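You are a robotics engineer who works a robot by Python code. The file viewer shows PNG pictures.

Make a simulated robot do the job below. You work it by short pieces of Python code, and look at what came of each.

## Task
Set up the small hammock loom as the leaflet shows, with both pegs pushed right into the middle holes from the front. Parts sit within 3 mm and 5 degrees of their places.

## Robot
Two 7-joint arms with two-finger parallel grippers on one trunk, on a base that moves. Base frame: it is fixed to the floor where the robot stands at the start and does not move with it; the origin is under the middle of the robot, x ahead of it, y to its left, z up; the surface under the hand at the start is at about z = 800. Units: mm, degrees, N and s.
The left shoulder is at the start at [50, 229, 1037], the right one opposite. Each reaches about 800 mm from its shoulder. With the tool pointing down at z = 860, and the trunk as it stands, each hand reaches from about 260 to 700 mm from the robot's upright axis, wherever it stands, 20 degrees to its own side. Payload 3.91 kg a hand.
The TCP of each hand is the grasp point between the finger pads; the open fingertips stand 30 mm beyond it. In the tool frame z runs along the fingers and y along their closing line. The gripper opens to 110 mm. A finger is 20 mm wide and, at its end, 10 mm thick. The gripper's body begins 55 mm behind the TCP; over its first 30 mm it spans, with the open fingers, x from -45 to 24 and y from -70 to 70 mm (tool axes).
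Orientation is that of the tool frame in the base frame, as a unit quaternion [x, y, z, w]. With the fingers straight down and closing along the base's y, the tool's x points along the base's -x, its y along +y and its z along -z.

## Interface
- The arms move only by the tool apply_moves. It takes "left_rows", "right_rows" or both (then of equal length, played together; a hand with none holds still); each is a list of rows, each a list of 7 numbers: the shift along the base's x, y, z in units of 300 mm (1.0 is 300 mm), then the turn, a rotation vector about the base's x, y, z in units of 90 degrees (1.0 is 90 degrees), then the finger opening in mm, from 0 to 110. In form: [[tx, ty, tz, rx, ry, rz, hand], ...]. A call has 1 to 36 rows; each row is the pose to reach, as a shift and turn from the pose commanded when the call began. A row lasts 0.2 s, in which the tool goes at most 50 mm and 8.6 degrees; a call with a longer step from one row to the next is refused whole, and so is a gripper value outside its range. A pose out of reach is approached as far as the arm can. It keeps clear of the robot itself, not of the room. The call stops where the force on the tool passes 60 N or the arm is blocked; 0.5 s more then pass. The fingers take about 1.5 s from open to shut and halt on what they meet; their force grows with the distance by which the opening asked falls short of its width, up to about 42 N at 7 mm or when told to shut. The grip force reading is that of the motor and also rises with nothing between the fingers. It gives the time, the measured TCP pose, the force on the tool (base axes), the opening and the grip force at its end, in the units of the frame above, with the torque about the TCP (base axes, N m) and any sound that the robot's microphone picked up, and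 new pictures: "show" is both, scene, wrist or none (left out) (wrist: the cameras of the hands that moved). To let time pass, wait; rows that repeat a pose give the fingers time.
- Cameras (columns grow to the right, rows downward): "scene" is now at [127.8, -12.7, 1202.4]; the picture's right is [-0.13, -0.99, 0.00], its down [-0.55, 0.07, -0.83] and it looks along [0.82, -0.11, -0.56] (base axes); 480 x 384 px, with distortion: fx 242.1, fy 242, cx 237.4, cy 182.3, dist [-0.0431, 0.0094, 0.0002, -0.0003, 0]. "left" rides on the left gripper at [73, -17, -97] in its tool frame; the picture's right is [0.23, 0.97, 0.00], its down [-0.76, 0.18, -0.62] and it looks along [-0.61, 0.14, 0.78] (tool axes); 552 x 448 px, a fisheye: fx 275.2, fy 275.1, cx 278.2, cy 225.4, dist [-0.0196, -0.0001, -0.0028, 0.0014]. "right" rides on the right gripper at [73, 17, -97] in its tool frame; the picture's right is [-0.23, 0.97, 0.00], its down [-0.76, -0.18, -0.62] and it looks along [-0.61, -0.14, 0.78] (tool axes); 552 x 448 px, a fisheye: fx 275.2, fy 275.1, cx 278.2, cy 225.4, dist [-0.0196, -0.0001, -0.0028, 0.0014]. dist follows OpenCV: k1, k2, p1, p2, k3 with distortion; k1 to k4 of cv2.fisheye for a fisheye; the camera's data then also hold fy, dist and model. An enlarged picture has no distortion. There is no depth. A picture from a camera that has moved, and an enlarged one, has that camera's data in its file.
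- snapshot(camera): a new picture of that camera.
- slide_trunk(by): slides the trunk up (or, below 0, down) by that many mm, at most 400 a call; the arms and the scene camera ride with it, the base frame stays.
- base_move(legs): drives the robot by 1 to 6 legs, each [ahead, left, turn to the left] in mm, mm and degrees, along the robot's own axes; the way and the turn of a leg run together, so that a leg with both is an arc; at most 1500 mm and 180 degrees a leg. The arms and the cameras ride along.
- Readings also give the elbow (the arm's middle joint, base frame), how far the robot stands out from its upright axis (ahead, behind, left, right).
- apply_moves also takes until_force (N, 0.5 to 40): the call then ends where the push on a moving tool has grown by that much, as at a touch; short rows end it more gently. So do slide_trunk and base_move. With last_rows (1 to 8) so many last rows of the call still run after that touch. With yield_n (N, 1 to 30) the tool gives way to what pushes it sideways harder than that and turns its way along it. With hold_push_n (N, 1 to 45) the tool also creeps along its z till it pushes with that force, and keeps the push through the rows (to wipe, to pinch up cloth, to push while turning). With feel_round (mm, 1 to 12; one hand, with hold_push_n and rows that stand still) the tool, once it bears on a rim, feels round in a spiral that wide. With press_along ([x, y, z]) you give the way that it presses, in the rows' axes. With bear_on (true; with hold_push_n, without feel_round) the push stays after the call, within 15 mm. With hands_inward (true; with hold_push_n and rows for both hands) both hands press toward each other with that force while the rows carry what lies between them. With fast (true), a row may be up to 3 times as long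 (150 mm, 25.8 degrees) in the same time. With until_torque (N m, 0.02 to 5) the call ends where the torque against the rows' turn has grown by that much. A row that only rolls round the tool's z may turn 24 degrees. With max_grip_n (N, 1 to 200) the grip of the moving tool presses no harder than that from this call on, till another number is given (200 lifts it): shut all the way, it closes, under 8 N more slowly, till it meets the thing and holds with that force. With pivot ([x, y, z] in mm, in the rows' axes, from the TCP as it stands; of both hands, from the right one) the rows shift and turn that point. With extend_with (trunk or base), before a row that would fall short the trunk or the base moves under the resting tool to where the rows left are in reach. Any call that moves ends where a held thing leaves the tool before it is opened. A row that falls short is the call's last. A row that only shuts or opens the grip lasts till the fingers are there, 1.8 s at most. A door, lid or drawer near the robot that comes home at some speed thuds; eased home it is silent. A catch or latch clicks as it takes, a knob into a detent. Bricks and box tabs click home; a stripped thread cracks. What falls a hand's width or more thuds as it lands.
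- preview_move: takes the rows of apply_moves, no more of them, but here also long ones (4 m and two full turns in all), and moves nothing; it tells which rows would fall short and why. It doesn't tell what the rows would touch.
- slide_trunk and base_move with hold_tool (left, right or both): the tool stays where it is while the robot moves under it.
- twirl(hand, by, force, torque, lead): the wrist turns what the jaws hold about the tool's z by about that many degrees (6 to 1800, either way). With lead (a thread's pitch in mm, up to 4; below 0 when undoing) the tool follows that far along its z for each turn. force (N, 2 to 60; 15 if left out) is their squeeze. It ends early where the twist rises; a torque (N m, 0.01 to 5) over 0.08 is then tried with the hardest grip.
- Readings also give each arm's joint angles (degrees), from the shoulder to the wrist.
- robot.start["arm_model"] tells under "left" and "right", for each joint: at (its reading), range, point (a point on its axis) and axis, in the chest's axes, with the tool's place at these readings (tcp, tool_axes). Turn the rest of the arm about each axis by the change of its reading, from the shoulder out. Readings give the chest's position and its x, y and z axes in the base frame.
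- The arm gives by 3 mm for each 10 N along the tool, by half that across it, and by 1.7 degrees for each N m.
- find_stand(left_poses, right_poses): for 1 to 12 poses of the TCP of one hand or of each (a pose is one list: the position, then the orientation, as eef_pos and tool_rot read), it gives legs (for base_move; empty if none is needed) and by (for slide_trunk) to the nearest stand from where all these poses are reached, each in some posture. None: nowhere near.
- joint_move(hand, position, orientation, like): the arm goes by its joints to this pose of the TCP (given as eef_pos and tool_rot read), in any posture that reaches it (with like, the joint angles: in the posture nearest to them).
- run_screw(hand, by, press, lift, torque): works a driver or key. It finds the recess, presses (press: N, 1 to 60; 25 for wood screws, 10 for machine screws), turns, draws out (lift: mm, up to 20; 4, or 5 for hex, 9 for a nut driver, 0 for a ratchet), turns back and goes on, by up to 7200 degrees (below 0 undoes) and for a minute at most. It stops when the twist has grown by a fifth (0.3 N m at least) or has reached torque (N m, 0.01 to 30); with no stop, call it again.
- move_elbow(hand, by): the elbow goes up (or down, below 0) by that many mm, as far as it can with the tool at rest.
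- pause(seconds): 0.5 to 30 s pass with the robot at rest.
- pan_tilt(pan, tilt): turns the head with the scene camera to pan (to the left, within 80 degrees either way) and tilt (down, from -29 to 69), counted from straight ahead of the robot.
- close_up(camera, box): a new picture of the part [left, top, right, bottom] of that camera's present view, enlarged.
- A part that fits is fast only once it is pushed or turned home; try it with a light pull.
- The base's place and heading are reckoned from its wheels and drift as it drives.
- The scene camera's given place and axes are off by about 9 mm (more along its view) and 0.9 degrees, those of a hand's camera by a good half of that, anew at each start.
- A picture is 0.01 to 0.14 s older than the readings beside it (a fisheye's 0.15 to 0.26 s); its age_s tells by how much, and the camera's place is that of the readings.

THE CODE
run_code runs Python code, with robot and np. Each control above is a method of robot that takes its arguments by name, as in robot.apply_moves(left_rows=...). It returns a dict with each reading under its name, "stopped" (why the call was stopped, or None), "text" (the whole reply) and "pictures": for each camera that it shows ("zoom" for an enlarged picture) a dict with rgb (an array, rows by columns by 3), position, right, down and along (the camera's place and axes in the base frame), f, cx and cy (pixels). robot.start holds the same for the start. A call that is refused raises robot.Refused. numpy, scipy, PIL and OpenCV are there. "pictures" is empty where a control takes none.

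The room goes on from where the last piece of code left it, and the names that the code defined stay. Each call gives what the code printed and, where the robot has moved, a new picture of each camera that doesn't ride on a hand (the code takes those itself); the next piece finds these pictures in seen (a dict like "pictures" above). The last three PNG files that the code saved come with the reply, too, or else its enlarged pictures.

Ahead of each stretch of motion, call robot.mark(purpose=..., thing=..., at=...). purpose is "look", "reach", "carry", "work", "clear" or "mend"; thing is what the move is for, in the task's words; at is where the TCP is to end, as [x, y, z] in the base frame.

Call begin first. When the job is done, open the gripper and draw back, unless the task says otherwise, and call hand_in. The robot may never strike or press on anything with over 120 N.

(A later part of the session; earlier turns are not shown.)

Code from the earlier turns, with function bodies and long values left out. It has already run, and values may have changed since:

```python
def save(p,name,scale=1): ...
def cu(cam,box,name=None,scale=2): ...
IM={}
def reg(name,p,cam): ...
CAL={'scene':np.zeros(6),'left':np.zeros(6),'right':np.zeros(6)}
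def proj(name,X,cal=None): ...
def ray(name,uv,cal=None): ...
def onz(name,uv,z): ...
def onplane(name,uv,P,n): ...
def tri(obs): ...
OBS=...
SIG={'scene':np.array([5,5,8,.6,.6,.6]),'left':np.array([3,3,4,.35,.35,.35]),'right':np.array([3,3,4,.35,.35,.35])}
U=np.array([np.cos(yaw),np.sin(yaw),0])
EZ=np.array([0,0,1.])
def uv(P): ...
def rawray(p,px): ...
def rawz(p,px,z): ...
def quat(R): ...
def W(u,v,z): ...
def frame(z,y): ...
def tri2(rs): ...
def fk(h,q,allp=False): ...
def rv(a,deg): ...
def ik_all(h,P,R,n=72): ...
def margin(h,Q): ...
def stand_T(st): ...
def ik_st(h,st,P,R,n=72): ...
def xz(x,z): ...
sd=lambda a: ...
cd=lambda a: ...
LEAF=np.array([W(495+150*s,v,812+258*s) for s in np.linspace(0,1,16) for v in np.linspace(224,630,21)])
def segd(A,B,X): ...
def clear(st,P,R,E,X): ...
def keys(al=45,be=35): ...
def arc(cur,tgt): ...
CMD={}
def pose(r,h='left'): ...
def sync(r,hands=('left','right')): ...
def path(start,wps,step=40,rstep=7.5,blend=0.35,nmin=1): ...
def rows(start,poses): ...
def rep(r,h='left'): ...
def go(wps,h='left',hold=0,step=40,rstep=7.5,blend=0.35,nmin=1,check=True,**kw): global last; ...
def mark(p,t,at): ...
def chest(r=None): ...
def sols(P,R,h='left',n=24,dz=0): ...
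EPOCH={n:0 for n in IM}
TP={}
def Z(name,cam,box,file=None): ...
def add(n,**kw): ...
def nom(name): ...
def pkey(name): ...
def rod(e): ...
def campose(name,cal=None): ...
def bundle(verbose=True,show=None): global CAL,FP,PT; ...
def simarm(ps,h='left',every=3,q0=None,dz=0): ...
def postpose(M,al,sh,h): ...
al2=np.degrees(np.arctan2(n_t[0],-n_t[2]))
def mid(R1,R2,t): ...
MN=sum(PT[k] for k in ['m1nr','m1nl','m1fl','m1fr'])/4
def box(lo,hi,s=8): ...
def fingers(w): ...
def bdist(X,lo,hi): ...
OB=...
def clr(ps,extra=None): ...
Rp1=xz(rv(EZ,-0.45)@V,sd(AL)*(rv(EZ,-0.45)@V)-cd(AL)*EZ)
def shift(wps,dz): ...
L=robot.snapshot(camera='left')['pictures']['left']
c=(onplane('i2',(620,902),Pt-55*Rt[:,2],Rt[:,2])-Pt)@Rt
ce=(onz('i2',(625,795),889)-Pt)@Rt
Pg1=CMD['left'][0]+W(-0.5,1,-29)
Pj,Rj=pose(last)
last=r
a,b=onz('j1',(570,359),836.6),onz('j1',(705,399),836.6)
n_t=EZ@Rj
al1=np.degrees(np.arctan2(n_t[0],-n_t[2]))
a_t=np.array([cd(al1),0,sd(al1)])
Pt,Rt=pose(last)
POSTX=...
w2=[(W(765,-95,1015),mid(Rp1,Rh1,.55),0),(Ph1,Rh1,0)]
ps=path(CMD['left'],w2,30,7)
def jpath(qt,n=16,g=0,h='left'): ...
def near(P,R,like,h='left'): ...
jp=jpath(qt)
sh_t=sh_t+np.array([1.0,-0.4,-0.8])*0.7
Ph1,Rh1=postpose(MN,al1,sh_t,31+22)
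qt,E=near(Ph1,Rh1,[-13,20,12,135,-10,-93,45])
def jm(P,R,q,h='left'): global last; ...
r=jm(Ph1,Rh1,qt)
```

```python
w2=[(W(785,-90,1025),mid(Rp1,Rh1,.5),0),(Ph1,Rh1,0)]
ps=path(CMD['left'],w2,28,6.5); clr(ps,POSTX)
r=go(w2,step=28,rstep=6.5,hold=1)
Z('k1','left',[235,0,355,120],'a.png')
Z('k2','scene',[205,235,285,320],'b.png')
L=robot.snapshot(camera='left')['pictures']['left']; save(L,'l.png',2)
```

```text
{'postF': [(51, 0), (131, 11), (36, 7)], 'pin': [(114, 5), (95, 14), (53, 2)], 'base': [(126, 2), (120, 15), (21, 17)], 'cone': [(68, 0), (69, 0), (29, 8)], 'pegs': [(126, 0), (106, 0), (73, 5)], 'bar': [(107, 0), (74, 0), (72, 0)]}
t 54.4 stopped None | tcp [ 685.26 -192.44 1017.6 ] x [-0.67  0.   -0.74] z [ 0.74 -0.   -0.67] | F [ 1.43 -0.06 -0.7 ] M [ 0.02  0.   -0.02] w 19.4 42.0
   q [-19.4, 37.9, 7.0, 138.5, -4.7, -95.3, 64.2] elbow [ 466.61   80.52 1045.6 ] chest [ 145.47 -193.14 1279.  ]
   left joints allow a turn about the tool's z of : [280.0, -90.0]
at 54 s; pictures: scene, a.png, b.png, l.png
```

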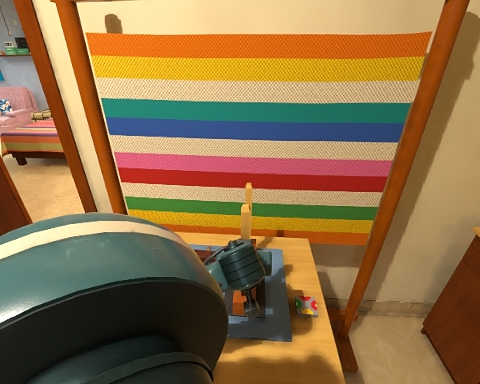

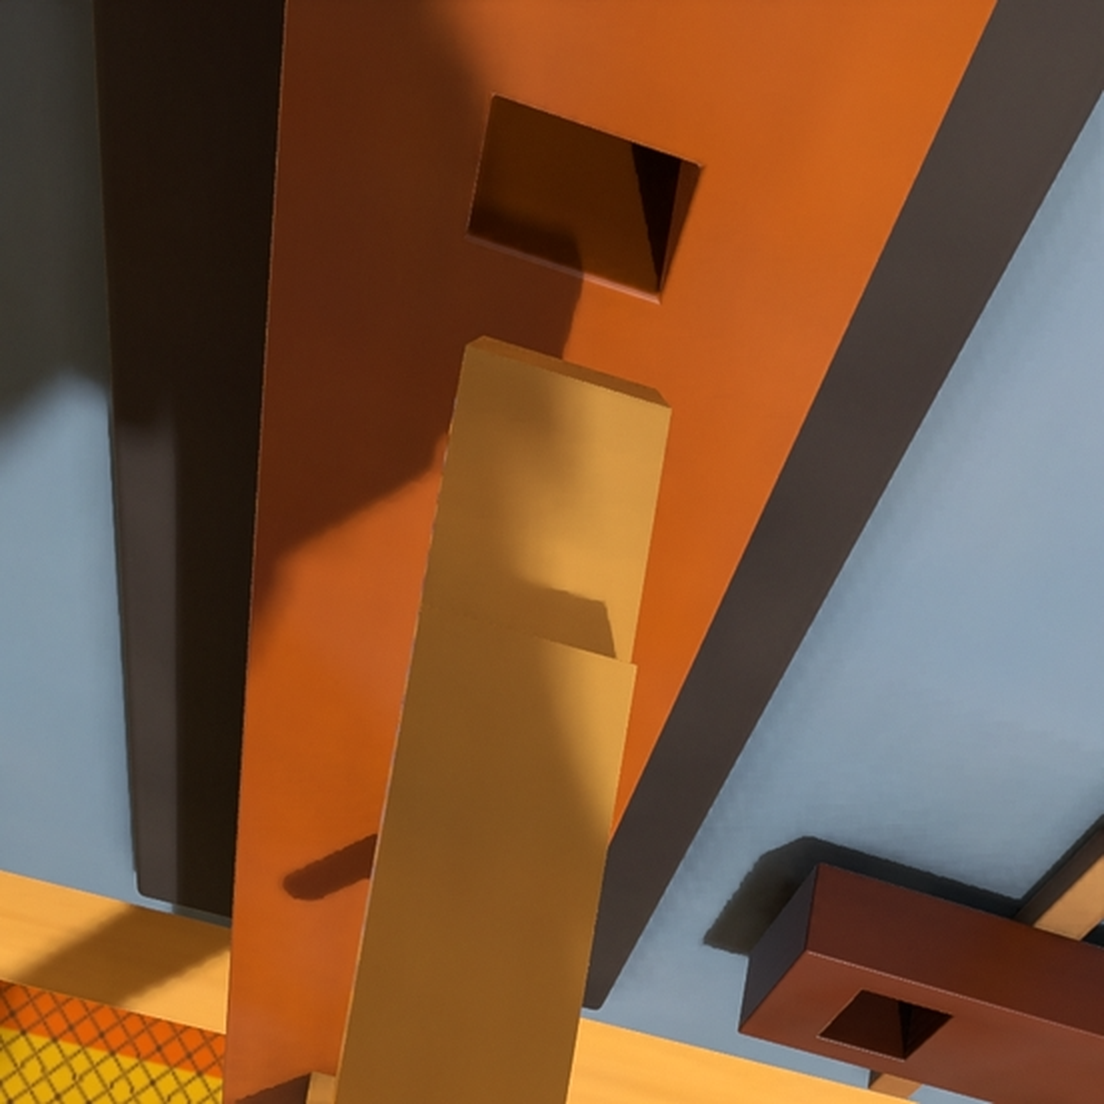

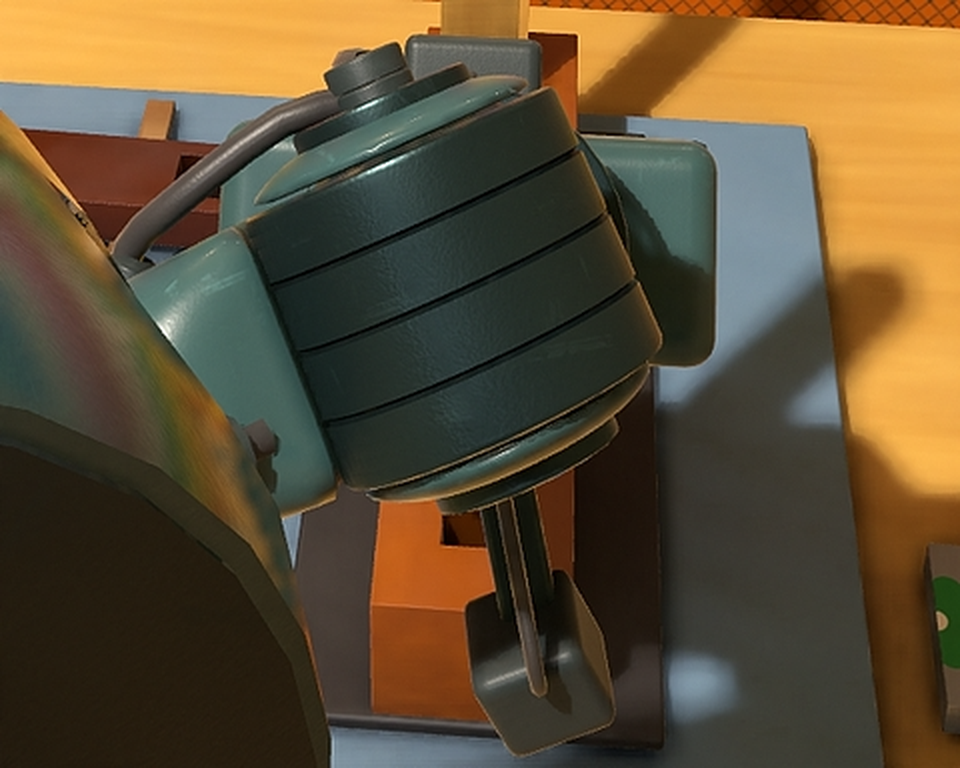

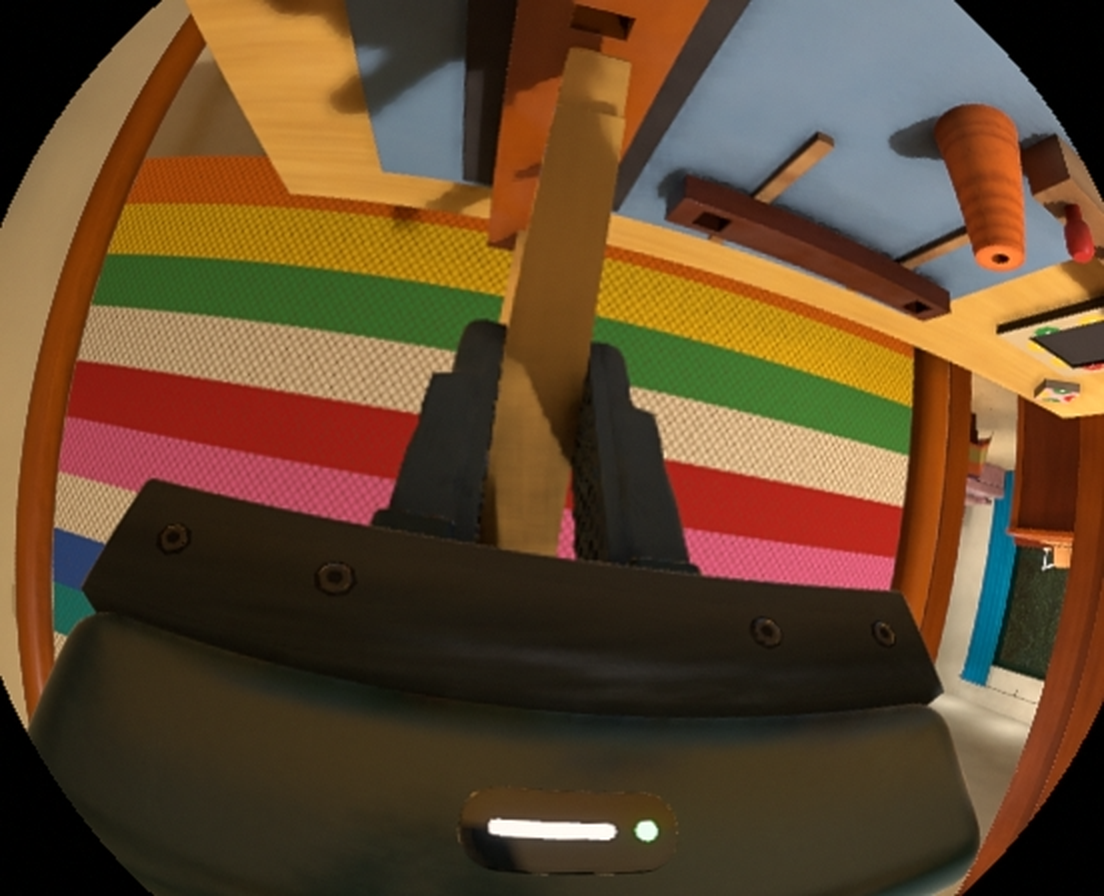

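```python
Pt,Rt=pose(last)
m=[onz('k1',p,868.8) for p in [(493,94),(704,166),(660,301),(465,235)]]; print([uv(x) for x in m],uv(sum(m)/4))
t=[onplane('k1',p,Pt+Rt@(sh_t+6*n_t),Rt@n_t) for p in [(467,346),(671,407)]]; print([uv(x) for x in t],uv(sum(t)/2-6*Rt@n_t),uv(Rt@a_t)*57.3,uv(Rt[:,1])*57.3)
print(uv(onplane('k1',(637,666),Pt+Rt@(sh_t+10*n_t),Rt@n_t)))
Z('k3','left',[330,60,490,170],'a.png')
Z('k4','left',[462,50,552,140],'b.png')
```

```text
[array([ 699.25, -203.32,  868.8 ]), array([ 699.41, -182.09,  868.8 ]), array([ 712.88, -182.22,  868.8 ]), array([ 712.47, -203.63,  868.8 ])] [ 706.   -192.82  868.8 ]
[array([ 697.01, -201.7 ,  896.72]), array([ 697.13, -181.87,  896.44])] [ 703.07 -191.82  896.57] [ -0.1   -0.03 -57.3 ] [ 0.31 57.3  -0.03]
[ 693.18 -181.8   925.75]
at 54 s; pictures: a.png, b.png
```

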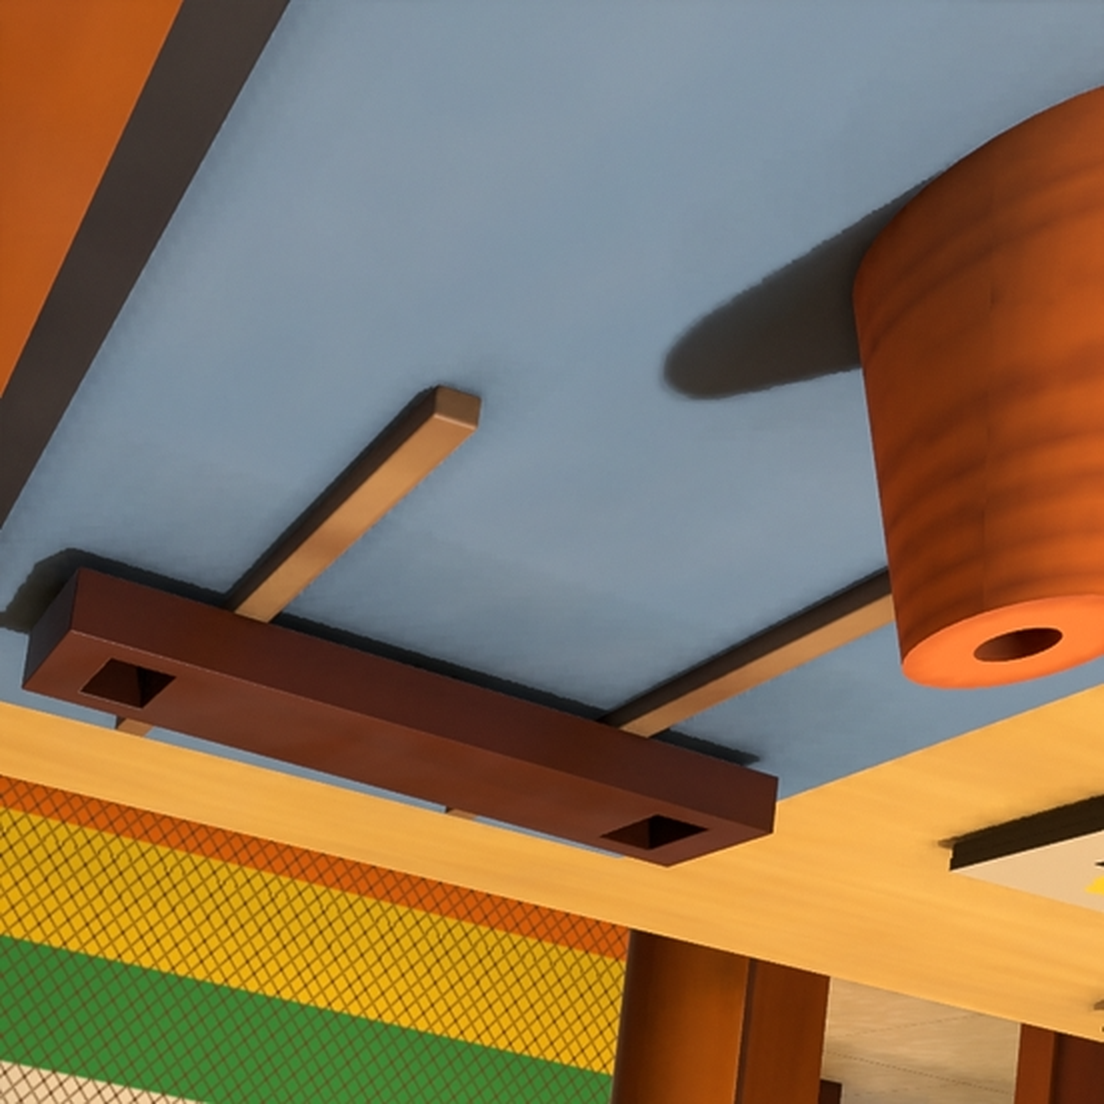

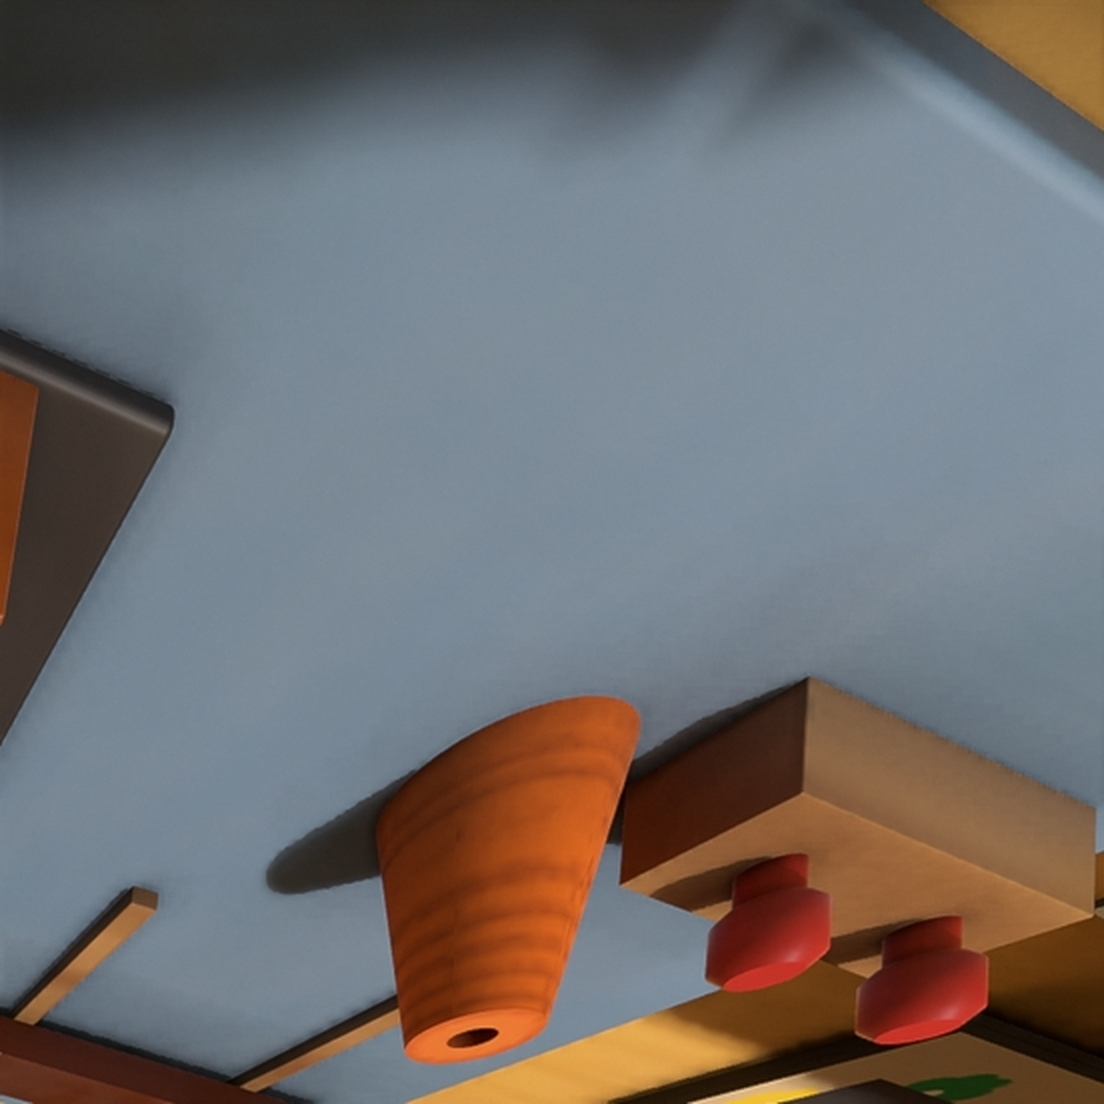

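```python
add('m1nr',k1=(493,94)); add('m1nl',k1=(704,166),k2=(441,545)); add('m1fl',k1=(660,301)); add('m1fr',k1=(465,235)); add('TNL',k2=(370,605))
add('bh2_fl',k1=(906,1060)); add('bh2_nl',k1=(954,1015))
add('bh2_nr',k1=(862,989),d2=(113,658)); add('bh2_fr',k1=(816,1037),d2=(128,611)); add('bar_nr',k1=(807,950),d2=(175,681)); add('bar_fr',k1=(738,1031),d2=(197,600))
add('bar_nl',k3=(774,832)); add('bar_fl',k3=(667,867)); add('bh_nl',k3=(709,829)); add('bh_fr',k3=(602,835)); add('cone',k3=(1018,644),k4=(473,1037))
add('ph_tnr',k4=(803,793)); add('ph_bnr',k4=(809,677)); add('ph_tfr',k4=(620,884)); add('railR1',k3=(479,428)); add('railR2',k3=(436,415))
OBS['ph_tnr'].pop('a3')
for im in IM:
    if EPOCH[im]==1 and IM[im][1]=='left' and any(im in o for o in OBS.values()):
        CAL.setdefault(pkey(im),np.zeros(6)); SIG[pkey(im)]=np.array([1,1,1,.2,.2,.2])
bundle(show=['m1nr','m1nl','m1fl','m1fr','m2nr','cone','pegL','pegR','bar_nl','bar_fl','bar_nr','bar_fr','p1s_tn','p1s_tf','ph_bnr','ph_tnr','pintop'])
def corr(im):
    c=CAL[pkey(im)]; o,_=nom(im); Pt,Rt=TP[im]; Q=rod(c[3:]); return o+c[:3]+Q@(Pt-o),Q@Rt
Pt,Rt=corr('k1'); MN=sum(PT[k] for k in ['m1nr','m1nl','m1fl','m1fr'])/4; MF=sum(PT[k] for k in ['m2nr','m2nl','m2fl','m2fr'])/4
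t=[onplane('k1',p,Pt+Rt@(sh_t+6*n_t),Rt@n_t) for p in [(467,346),(671,407)]]; print(uv(sum(t)/2-6*Rt@n_t),uv(MN),uv(MF))
```

```text
scene [-8.61  6.71  2.12  0.18  0.23  0.03]
left [ 4.06  2.22  1.08 -0.04  0.04  0.38]
right [ 4.18 -0.94 -1.19  0.32 -0.51  0.04]
ep0 [ 0.79 -4.49  0.16  0.02  0.04 -0.46]
scene[ 127.8  -12.7 1202.4] [ 0.03  0.06  0.1  -0.    0.   -0.04]
scene[ 123.5   37.8 1209. ] [-0.06 -0.04 -0.08  0.01  0.01  0.01]
right[ 323.1 -299.7 1254. ] [ 0.14  0.04 -0.02 -0.03  0.02 -0.02]
left[ 448.8   55.7 1181.7] [-0.11 -0.06  0.04  0.04 -0.01 -0.  ]
left[ 848.2 -150.7 1060.2] [ 0.54 -1.12  2.55  0.16  0.05 -0.15]
scene[ 227.5 -250.  1296.8] [ 0.04 -0.05  0.04 -0.03  0.    0.03]
left[ 897.5 -129.   990.4] [-0.76  0.22 -0.04 -0.04  0.03  0.1 ]
left[ 897.9 -130.5  969.7] [0.36 0.5  0.06 0.06 0.   0.  ]
left[ 712.2 -334.3 1030.6] [-0.41 -0.07 -0.16  0.    0.09 -0.  ]
scene[ 227.6 -250.  1297.9] [-0.02  0.05 -0.09  0.02 -0.01 -0.02]
left[ 787.  -110.4  996.7] [ 0.37  0.38 -0.45  0.04  0.07 -0.01]
left[ 522.9 -298.3 1030.3] [-0.32 -0.15 -0.24 -0.07 -0.03  0.02]
scene[ 227.6 -250.  1454.8] [ 0.01 -0.01  0.   -0.01 -0.01 -0.  ]
[ 9.62  0.9  29.86] 70.58078691268229
m1nr [ 695.35 -203.78  872.2 ] [1.22 0.94 0.35 0.47]
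m1nl [ 695.6  -182.89  872.13] [0.88 0.48 1.68 0.76 0.47]
m1fl [ 708.56 -183.16  872.31] [0.92 1.14 1.55 0.96]
m1fr [ 708.19 -204.07  872.31] [0.53 1.   2.4  0.42]
m2nr [ 894.68 -205.68  872.23] [0.23 1.18 1.14]
cone [714.67  14.49 892.5 ] [0.96 0.96 2.02 0.64 0.83 0.91]
pegL [690.03 129.36 875.45] [1.09 0.27 0.75 0.43 1.2 ]
pegR [689.27  69.29 875.56] [0.53 0.58 0.6  0.42 0.39]
bar_nl [867.19 145.92 839.97] [0.36 0.19 0.45 1.24 0.55 1.28]
bar_fl [902.55 144.34 840.03] [0.61 0.92 0.85 0.19 0.31 1.25]
bar_nr [ 853.82 -109.48  841.18] [0.48 0.69]
bar_fr [ 892.01 -110.48  839.28] [0.03 0.04]
p1s_tn [800.78 127.17 840.18] [2.05 0.71 0.21 0.97]
p1s_tf [820.65 127.06 840.3 ] [0.89 0.48 0.53 0.68 1.07]
ph_bnr [673.9   44.9  813.13] [1.46 0.88 2.01 0.31]
ph_tnr [673.81  44.72 844.03] [6.02 0.76 2.03]
pintop [ 800.24 -194.02  922.71] [1.39 3.08 1.64]
[ 702.87 -192.11  895.56] [ 701.93 -193.47  872.24] [ 901.26 -195.51  872.22]
at 54 s; pictures: none, as the robot has not moved
```

```python
from scipy.ndimage import map_coordinates
def edge(im,p,q,w=7,n=30):
    """sub-pixel line near p-q (2x pixel coordinates); gives refined ends"""
    I=np.asarray(IM[im][0]['rgb'],float); p=np.array(p,float);q=np.array(q,float); d=(q-p)/np.linalg.norm(q-p); nn=np.array([-d[1],d[0]])
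    ts=np.linspace(0,1,n); ss=np.arange(-w,w+.01,.25); off=[]
    for t in ts:
        X=(p+t*(q-p)+np.outer(ss,nn)+.5)/2-.5
        v=np.mean([[map_coordinates(I[...,c],[X[:,1]+k*d[1],X[:,0]+k*d[0]],order=1) for c in range(3)] for k in (-1.5,-.5,.5,1.5)],0)
        g=np.linalg.norm(np.diff(v,axis=1),axis=0); sm=(ss[1:]+ss[:-1])/2; j=g.argmax(); m=np.abs(sm-sm[j])<3; off.append((g[m]**2*sm[m]).sum()/(g[m]**2).sum())
    off=np.array(off); ok=np.ones(n,bool)
    for _ in range(3):
        c=np.polyfit(ts[ok],off[ok],1); e=off-np.polyval(c,ts); ok=np.abs(e)<max(.5,2*np.median(np.abs(e))*1.5)
    return p+nn*c[1],q+nn*(c[0]+c[1])
CAL_B=dict(CAL)
CAL0={'scene':CAL['scene'],'left':np.array([3.7,2.05,2.4,0.02,0.17,0.4]),'right':CAL['right']}
CAL=CAL0
sh2=np.array([60.44,1.13,83.83]); n2=np.array([sd(al2),0,-cd(al2)])
for im,be,pe,sh,n in [('d1',[((312,30),(288,390)),((1005,30),(775,525))],[((412,700),(342,1080)),((633,660),(568,1080))],sh2,n2),('k1',[((284,30),(262,450)),((980,30),(790,450))],[((405,740),(342,1050)),((630,700),(580,1060))],sh_t,n_t)]:
    Pt,Rt=TP[im]
    B=[[uv(onz(im,p,868.8)) for p in edge(im,*e)] for e in be]; print(im,'base',np.array(B).reshape(4,3)[:,:2].tolist())
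    Pp=[[(onplane(im,p,Pt+Rt@(sh+10*n),Rt@n)-Pt)@Rt for p in edge(im,*e,w=5)] for e in pe]; print('  post',np.array(Pp).reshape(4,3)[:,1], 'cam',uv(campose(im)[0]))
```

```text
d1 base [[894.1465383599098, -225.49362434862223], [931.5209193303677, -225.94426590350318], [877.0037059380039, -164.30465504650445], [930.2692416232755, -164.9937693194479]]
  post [ -9.92 -10.28  10.31   9.99] cam [ 759.53 -207.88 1031.84]
k1 base [[699.6023214937662, -223.52969207817182], [744.4646460295048, -223.9460170343733], [682.406903747761, -162.22968551824275], [724.46383525213, -162.65797567029128]]
  post [-9.15 -9.43 10.72 10.9 ] cam [ 566.89 -203.61 1031.52]
at 54 s; pictures: none, as the robot has not moved
```

```python
Pc=CMD['left'][0]+W(1.7,-0.9,0)
mark('carry','near post',Pc-55*EZ)
r=go([(Pc-14*EZ,Rh1,0),(Pc-36*EZ,Rh1,0)],step=5,until_force=7,hold=2)
Z('l1','left',[235,0,355,120],'a.png')
```

```text
t 56.8 stopped None | tcp [ 686.62 -193.33  983.6 ] x [-0.67  0.   -0.74] z [ 0.74 -0.   -0.67] | F [-0.97  0.95 -0.3 ] M [-0.03  0.06 -0.03] w 19.4 41.5
   q [-21.7, 35.7, 4.4, 133.9, -8.6, -89.0, 66.2] elbow [ 450.12   83.33 1039.6 ] chest [ 145.27 -193.17 1279.  ]
   left_mean force : [-0.91, 0.14, -0.31]
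   right_mean force : [0.26, -0.15, -0.19]
   left joints allow a turn about the tool's z of : [290.0, -90.0]
at 57 s; pictures: scene, a.png
```

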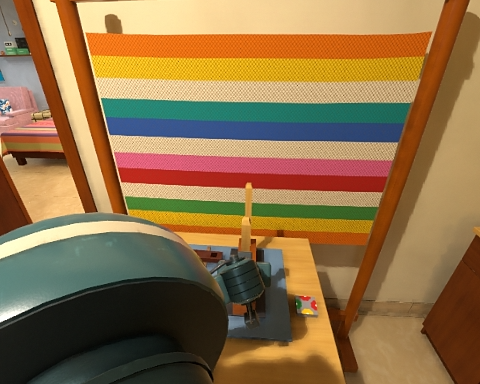

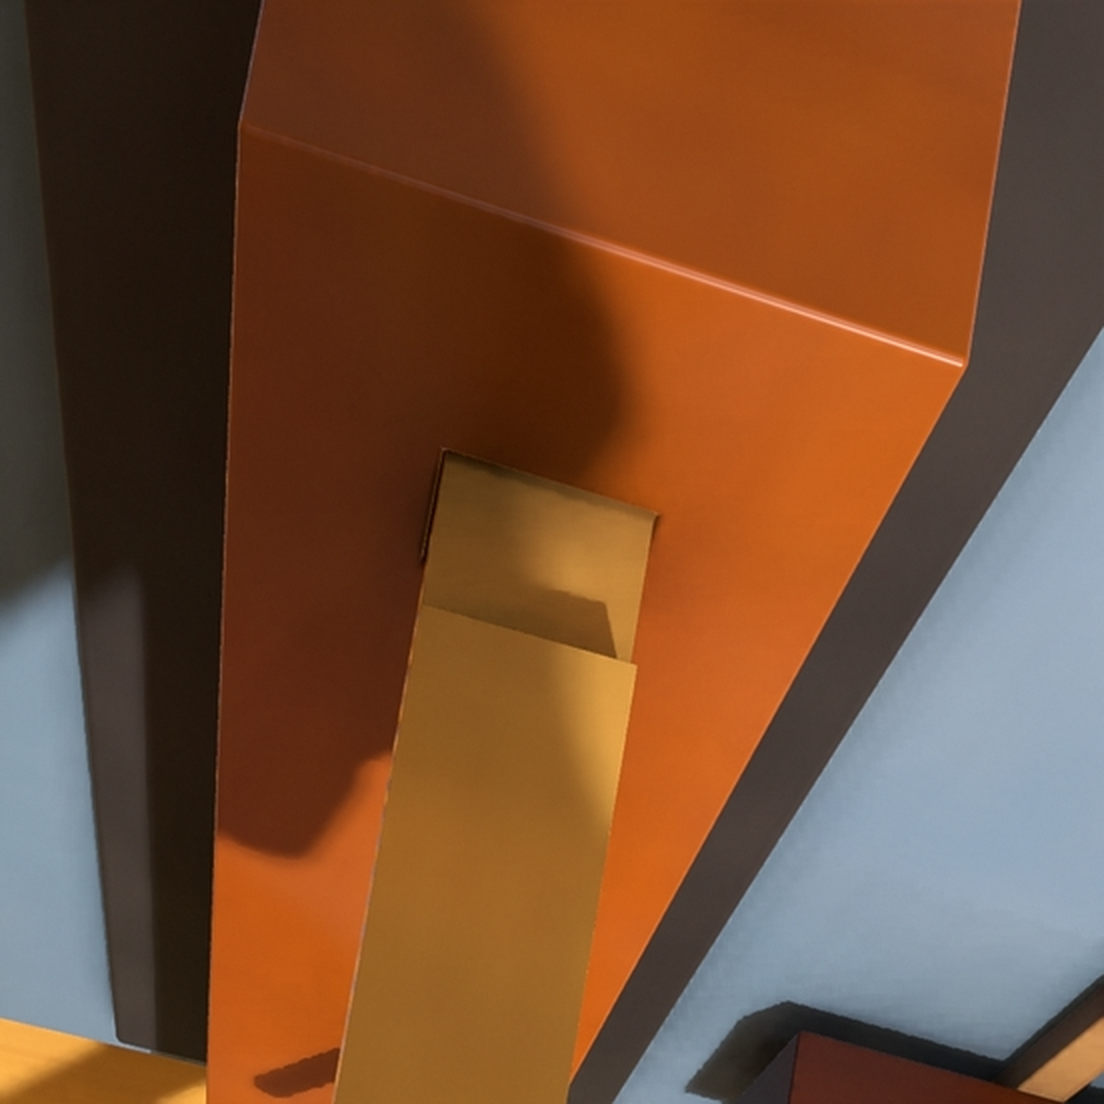

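```python
Pc=Pc+W(-0.3,-0.3,0)
mark('work','near post',Pc-56*EZ)
r=go([(Pc-60*EZ,Rh1,0)],step=3.5,until_force=12,hold=2)
Z('m1','left',[235,0,355,120],'a.png')
```

```text
t 59.1 stopped stopped in row 9 (left hand): the force on the tool changed by as much as was asked; the commanded pose now lies on the row's line, as far along as the tool got | tcp [ 685.72 -193.38  965.3 ] x [-0.67  0.01 -0.75] z [ 0.75 -0.01 -0.67] | F [-1.37  0.89  3.4 ] M [-0.01  0.15 -0.04] w 19.4 42.0
   q [-22.8, 35.1, 2.6, 131.4, -11.2, -85.7, 68.1] elbow [ 443.36   87.37 1039.2 ] chest [ 143.73 -192.42 1281.4 ]
   left joints allow a turn about the tool's z of : [290.0, -90.0]
   stopped in row 9 (left hand) : the force on the tool changed by as much as was asked; the commanded pose now lies on the row's line, as far along as the tool got
at 59 s; pictures: scene, a.png
```

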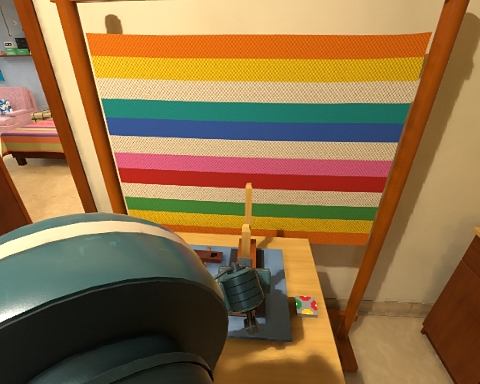

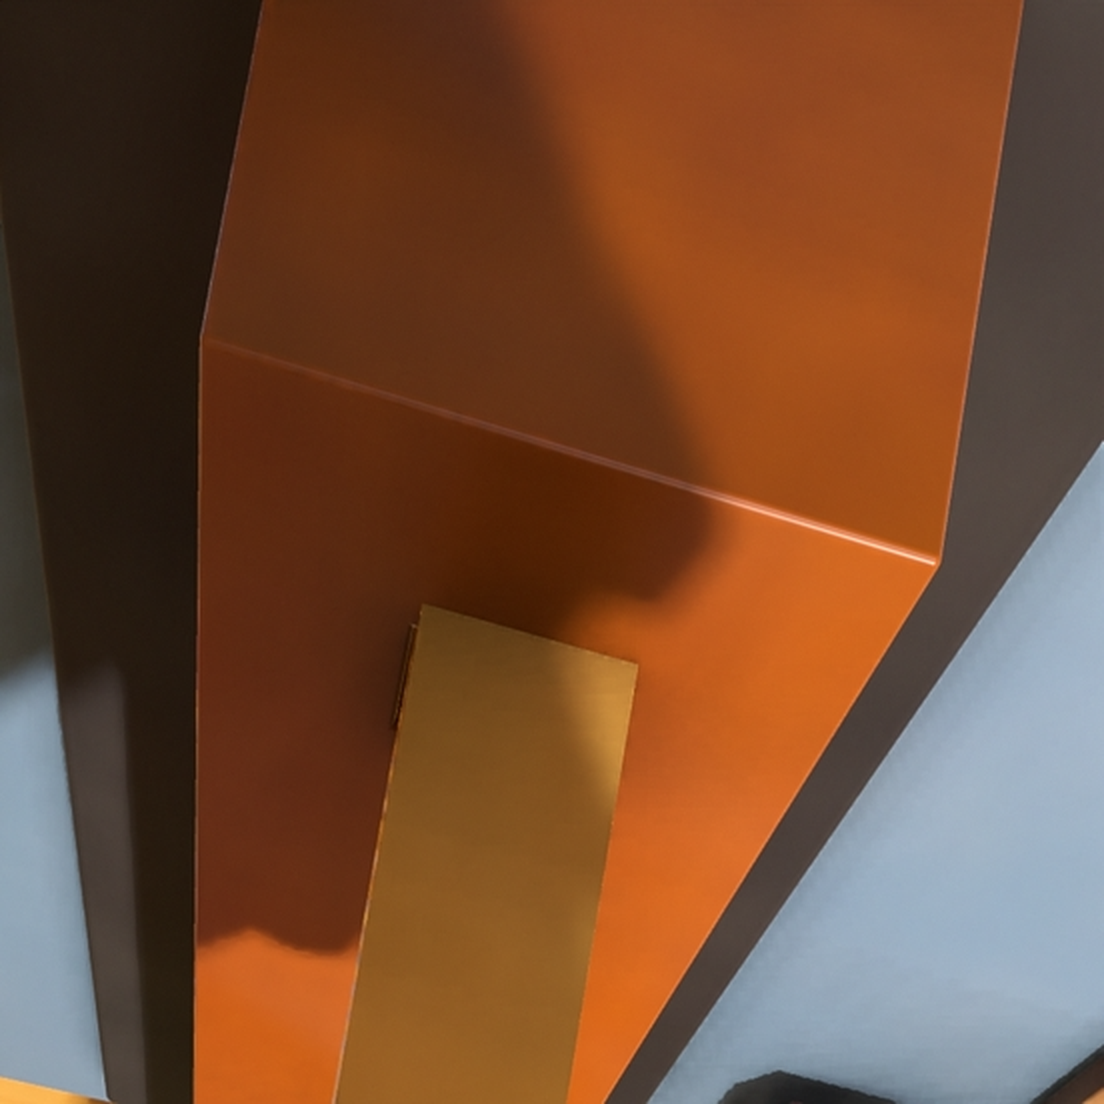

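```python
OB['postN']=((692,-204,868),(714,-182,1108))
P=CMD['left'][0]; Rs=CMD['left'][1]
Rc=xz(-EZ,cd(45)*U-sd(45)*EZ); CONE=W(714.6,15,868); Pgc=CONE-18*Rc[:,2]
w=[(P+W(-46,0,6),Rs,46),(W(635,-80,965),mid(Rs,Rc,.5),46),(Pgc-62*Rc[:,2],Rc,46)]
ps=path([P,Rs,46],w,28,7,blend=0.2); clr(ps); simarm(ps)
print([round(bdist(p+fingers(46)@R.T,*OB['postN'])) for p,R,g in ps])
print(robot.preview_move(left_rows=rows(CMD['left'],ps))['text'])
```

```text
{'postF': [(231, 0), (192, 0)], 'pin': [(178, 0), (103, 0)], 'base': [(130, 0), (71, 0)], 'cone': [(106, 10), (22, 10)], 'pegs': [(106, 10), (27, 10)], 'bar': [(260, 10), (186, 10)], 'postN': [(30, 0), (11, 0)]}
0 [-24  35   1 133 -13 -87  69] E [ 437.   89. 1040.] W [ 531. -192. 1094.] T [ 673. -193.  967.] leaf 213 pn 171 jump 2
3 [-39  35   8 141 -14 -83  72] E [ 400.  138. 1073.] W [ 498. -146. 1097.] T [ 638. -147.  969.] leaf 230 pn 210 jump 8
6 [-59  30  25 141  -7 -65  71] E [ 341.  184. 1130.] W [ 500.  -68. 1091.] T [638. -69. 960.] leaf 270 pn 236 jump 6
9 [-65  23  35 131   2 -48  63] E [ 299.  188. 1149.] W [ 520.    3. 1064.] T [655.   3. 930.] leaf 238 pn 266 jump 6
10 [-65  21  37 129   4 -45  60] E [ 292.  186. 1147.] W [ 524.   15. 1059.] T [658.  15. 925.] leaf 228 pn 273 jump 3
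[11, 20, 24, 26, 39, 62, 84, 106, 127, 149, 161]
every row is in reach
at 59 s; pictures: scene
```

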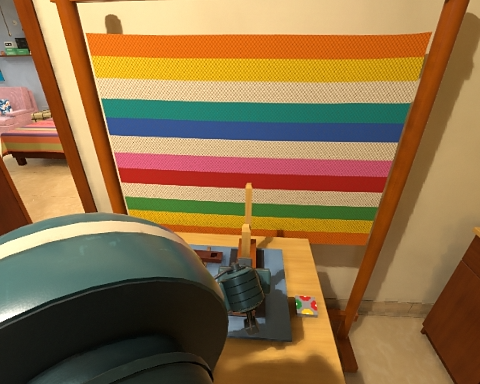

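```python
def Rcone(yaw,al=48): return xz(-EZ,cd(al)*(rv(EZ,yaw)@U)-sd(al)*EZ)
Rc=Rcone(-55); Pgc=CONE-18*Rc[:,2]
w=[(P+W(-42,0,-2),Rs,46),(W(648,-140,960),mid(Rs,Rc,.3),48),(Pgc-45*Rc[:,2]+W(0,-10,18),Rc,50)]
ps=path([P,Rs,46],w,28,7,blend=0.25); clr(ps); q=simarm(ps,every=2)
print([round(bdist(p+fingers(46)@R.T,*OB['postN'])) for p,R,g in ps])
PIN=W(803.3,-194,869); Rcp=Rcone(-90); Pcp=PIN+58*EZ-18*Rcp[:,2]
w3=[(Pgc,Rc,50),(Pgc+70*EZ,Rc,34),(Pcp+W(0,70,66),Rcp,34),(Pcp+66*EZ,Rcp,34),(Pcp,Rcp,34)]
ps2=path(list(ps[-1]),w3,28,7,blend=0); clr(ps2); simarm(ps2,q0=q)
print(robot.preview_move(left_rows=rows(CMD['left'],ps+ps2))['text'])
```

```text
{'postF': [(232, 0), (192, 0)], 'pin': [(177, 0), (102, 0)], 'base': [(128, 0), (64, 4)], 'cone': [(82, 8), (16, 10)], 'pegs': [(83, 11), (39, 11)], 'bar': [(185, 11), (146, 11)], 'postN': [(31, 0), (11, 0)]}
0 [-24  34   1 133 -13 -86  69] E [ 437.   89. 1040.] W [ 531. -192. 1091.] T [ 672. -193.  965.] leaf 213 pn 171 jump 2
2 [-36  37   5 138 -12 -80  70] E [ 419.  130. 1069.] W [ 506. -157. 1090.] T [ 645. -173.  962.] leaf 217 pn 199 jump 9
4 [-57  41  23 138   0 -57  64] E [ 399.  186. 1142.] W [ 521.  -84. 1090.] T [ 651. -128.  958.] leaf 240 pn 210 jump 12
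6 [-65  30  38 132  26 -38  29] E [ 340.  196. 1156.] W [ 547.  -10. 1085.] T [663. -76. 950.] leaf 233 pn 238 jump 28
8 [-65  26  48 121  67 -36 -19] E [ 317.  193. 1154.] W [ 576.   61. 1080.] T [675. -25. 943.] leaf 175 pn 281 jump 24
10 [-64  27  54 108  94 -45 -53] E [ 327.  195. 1154.] W [ 609.  128. 1075.] T [687.  27. 935.] leaf 102 pn 332 jump 15
11 [-63  28  55 104  98 -49 -59] E [ 332.  194. 1152.] W [ 617.  144. 1074.] T [690.  40. 933.] leaf 85 pn 345 jump 6
[11, 20, 21, 22, 29, 45, 67, 90, 115, 141, 167, 181]
{'postF': [(20, 14), (58, 13)], 'pin': [(74, 16), (11, 16)], 'base': [(102, 16), (42, 16)], 'cone': [(48, 2), (0, 1)], 'pegs': [(44, 2), (25, 1)], 'bar': [(111, 16), (114, 2)], 'postN': [(20, 14), (57, 14)]}
0 [-61  28  54 102  96 -49 -60] E [ 336.  190. 1142.] W [ 622.  140. 1061.] T [695.  36. 920.] leaf 85 pn 341 jump 2
3 [-60  31  52 101  95 -48 -57] E [ 351.  190. 1141.] W [ 635.  129. 1062.] T [708.  25. 921.] leaf 94 pn 327 jump 4
6 [-59  40  56 102  99 -55 -57] E [ 400.  192. 1155.] W [ 683.  100. 1109.] T [736. -15. 968.] leaf 117 pn 292 jump 5
9 [-48  55  49  91 105 -64 -65] E [ 488.  166. 1163.] W [ 762.   46. 1134.] T [780. -79. 993.] leaf 141 pn 246 jump 5
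12 [-35  68  32  86 110 -63 -66] E [ 549.  132. 1183.] W [ 803.  -25. 1148.] T [ 803. -152. 1006.] leaf 168 pn 198 jump 6
15 [-22  68  11  82 111 -54 -69] E [ 565.  112. 1172.] W [ 803.  -55. 1095.] T [ 803. -182.  954.] leaf 169 pn 170 jump 7
16 [-19  67   9  80 110 -54 -70] E [ 564.  108. 1162.] W [ 803.  -55. 1082.] T [ 803. -182.  940.] leaf 167 pn 170 jump 3
every row is in reach
at 59 s; pictures: scene
```

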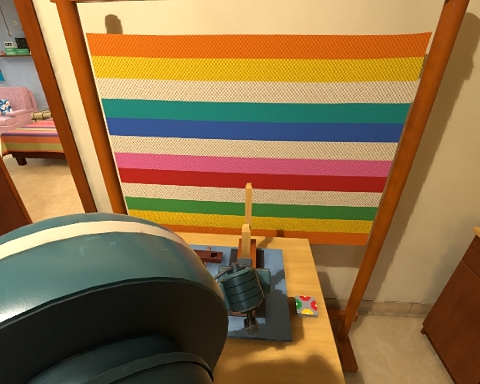

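```python
Rc=Rcone(-40); Pgc=CONE-18*Rc[:,2]
w=[(P+W(-42,0,-2),Rs,46),(W(648,-140,960),mid(Rs,Rc,.35),48),(Pgc-45*Rc[:,2]+W(0,-4,18),Rc,50)]
ps=path([P,Rs,46],w,24,6,blend=0.25); clr(ps)
print('worst leaflet',min(segd(e,p-190*R[:,2],LEAF) for p,R,g in ps for e in sols(p,R)[1]))
mark('clear','near post',w[0][0])
r=go([(P,Rs,46)])
mark('reach','cone',Pgc)
r=go(w,step=24,rstep=6,blend=0.25,hold=1)
L=robot.snapshot(camera='left')['pictures']['left']; save(L,'l.png',2)
Z('n1','left',[190,20,390,220],'a.png')
Z('n2','scene',[190,175,330,335],'b.png')
```

```text
{'postF': [(230, 0), (190, 0)], 'pin': [(176, 0), (100, 0)], 'base': [(127, 0), (63, 5)], 'cone': [(89, 9), (16, 11)], 'pegs': [(83, 12), (34, 12)], 'bar': [(209, 12), (154, 12)], 'postN': [(29, 0), (11, 0)]}
worst leaflet 117.5264421621253
t 60.0 stopped None | tcp [ 687.87 -192.91  965.7 ] x [-0.67  0.01 -0.75] z [ 0.75 -0.01 -0.67] | F [-0.94  0.15  0.2 ] M [ 0.02 -0.04  0.02] w 46.5 0.1
   q [-22.7, 35.1, 2.6, 131.3, -11.1, -85.6, 68.1] elbow [ 443.36   87.37 1039.2 ] chest [ 144.26 -192.53 1281.5 ]
   left_mean force : [-0.29, 0.33, 0.64]
   right_mean force : [-0.05, -0.05, -0.45]
   left joints allow a turn about the tool's z of : [290.0, -90.0]
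t 63.0 stopped None | tcp [682.85  39.44 933.1 ] x [-0.57  0.48 -0.67] z [ 0.52 -0.43 -0.74] | F [-0.12  0.08  0.6 ] M [ 0.   -0.03 -0.03] w 49.2 0.0
   q [-65.8, 23.4, 53.4, 112.1, 82.5, -38.5, -35.9] elbow [ 306.58  189.8  1156.7 ] chest [ 144.26 -192.53 1281.2 ]
   left joints allow a turn about the tool's z of : [130.0, -260.0]
at 63 s; pictures: scene, l.png, a.png, b.png
```

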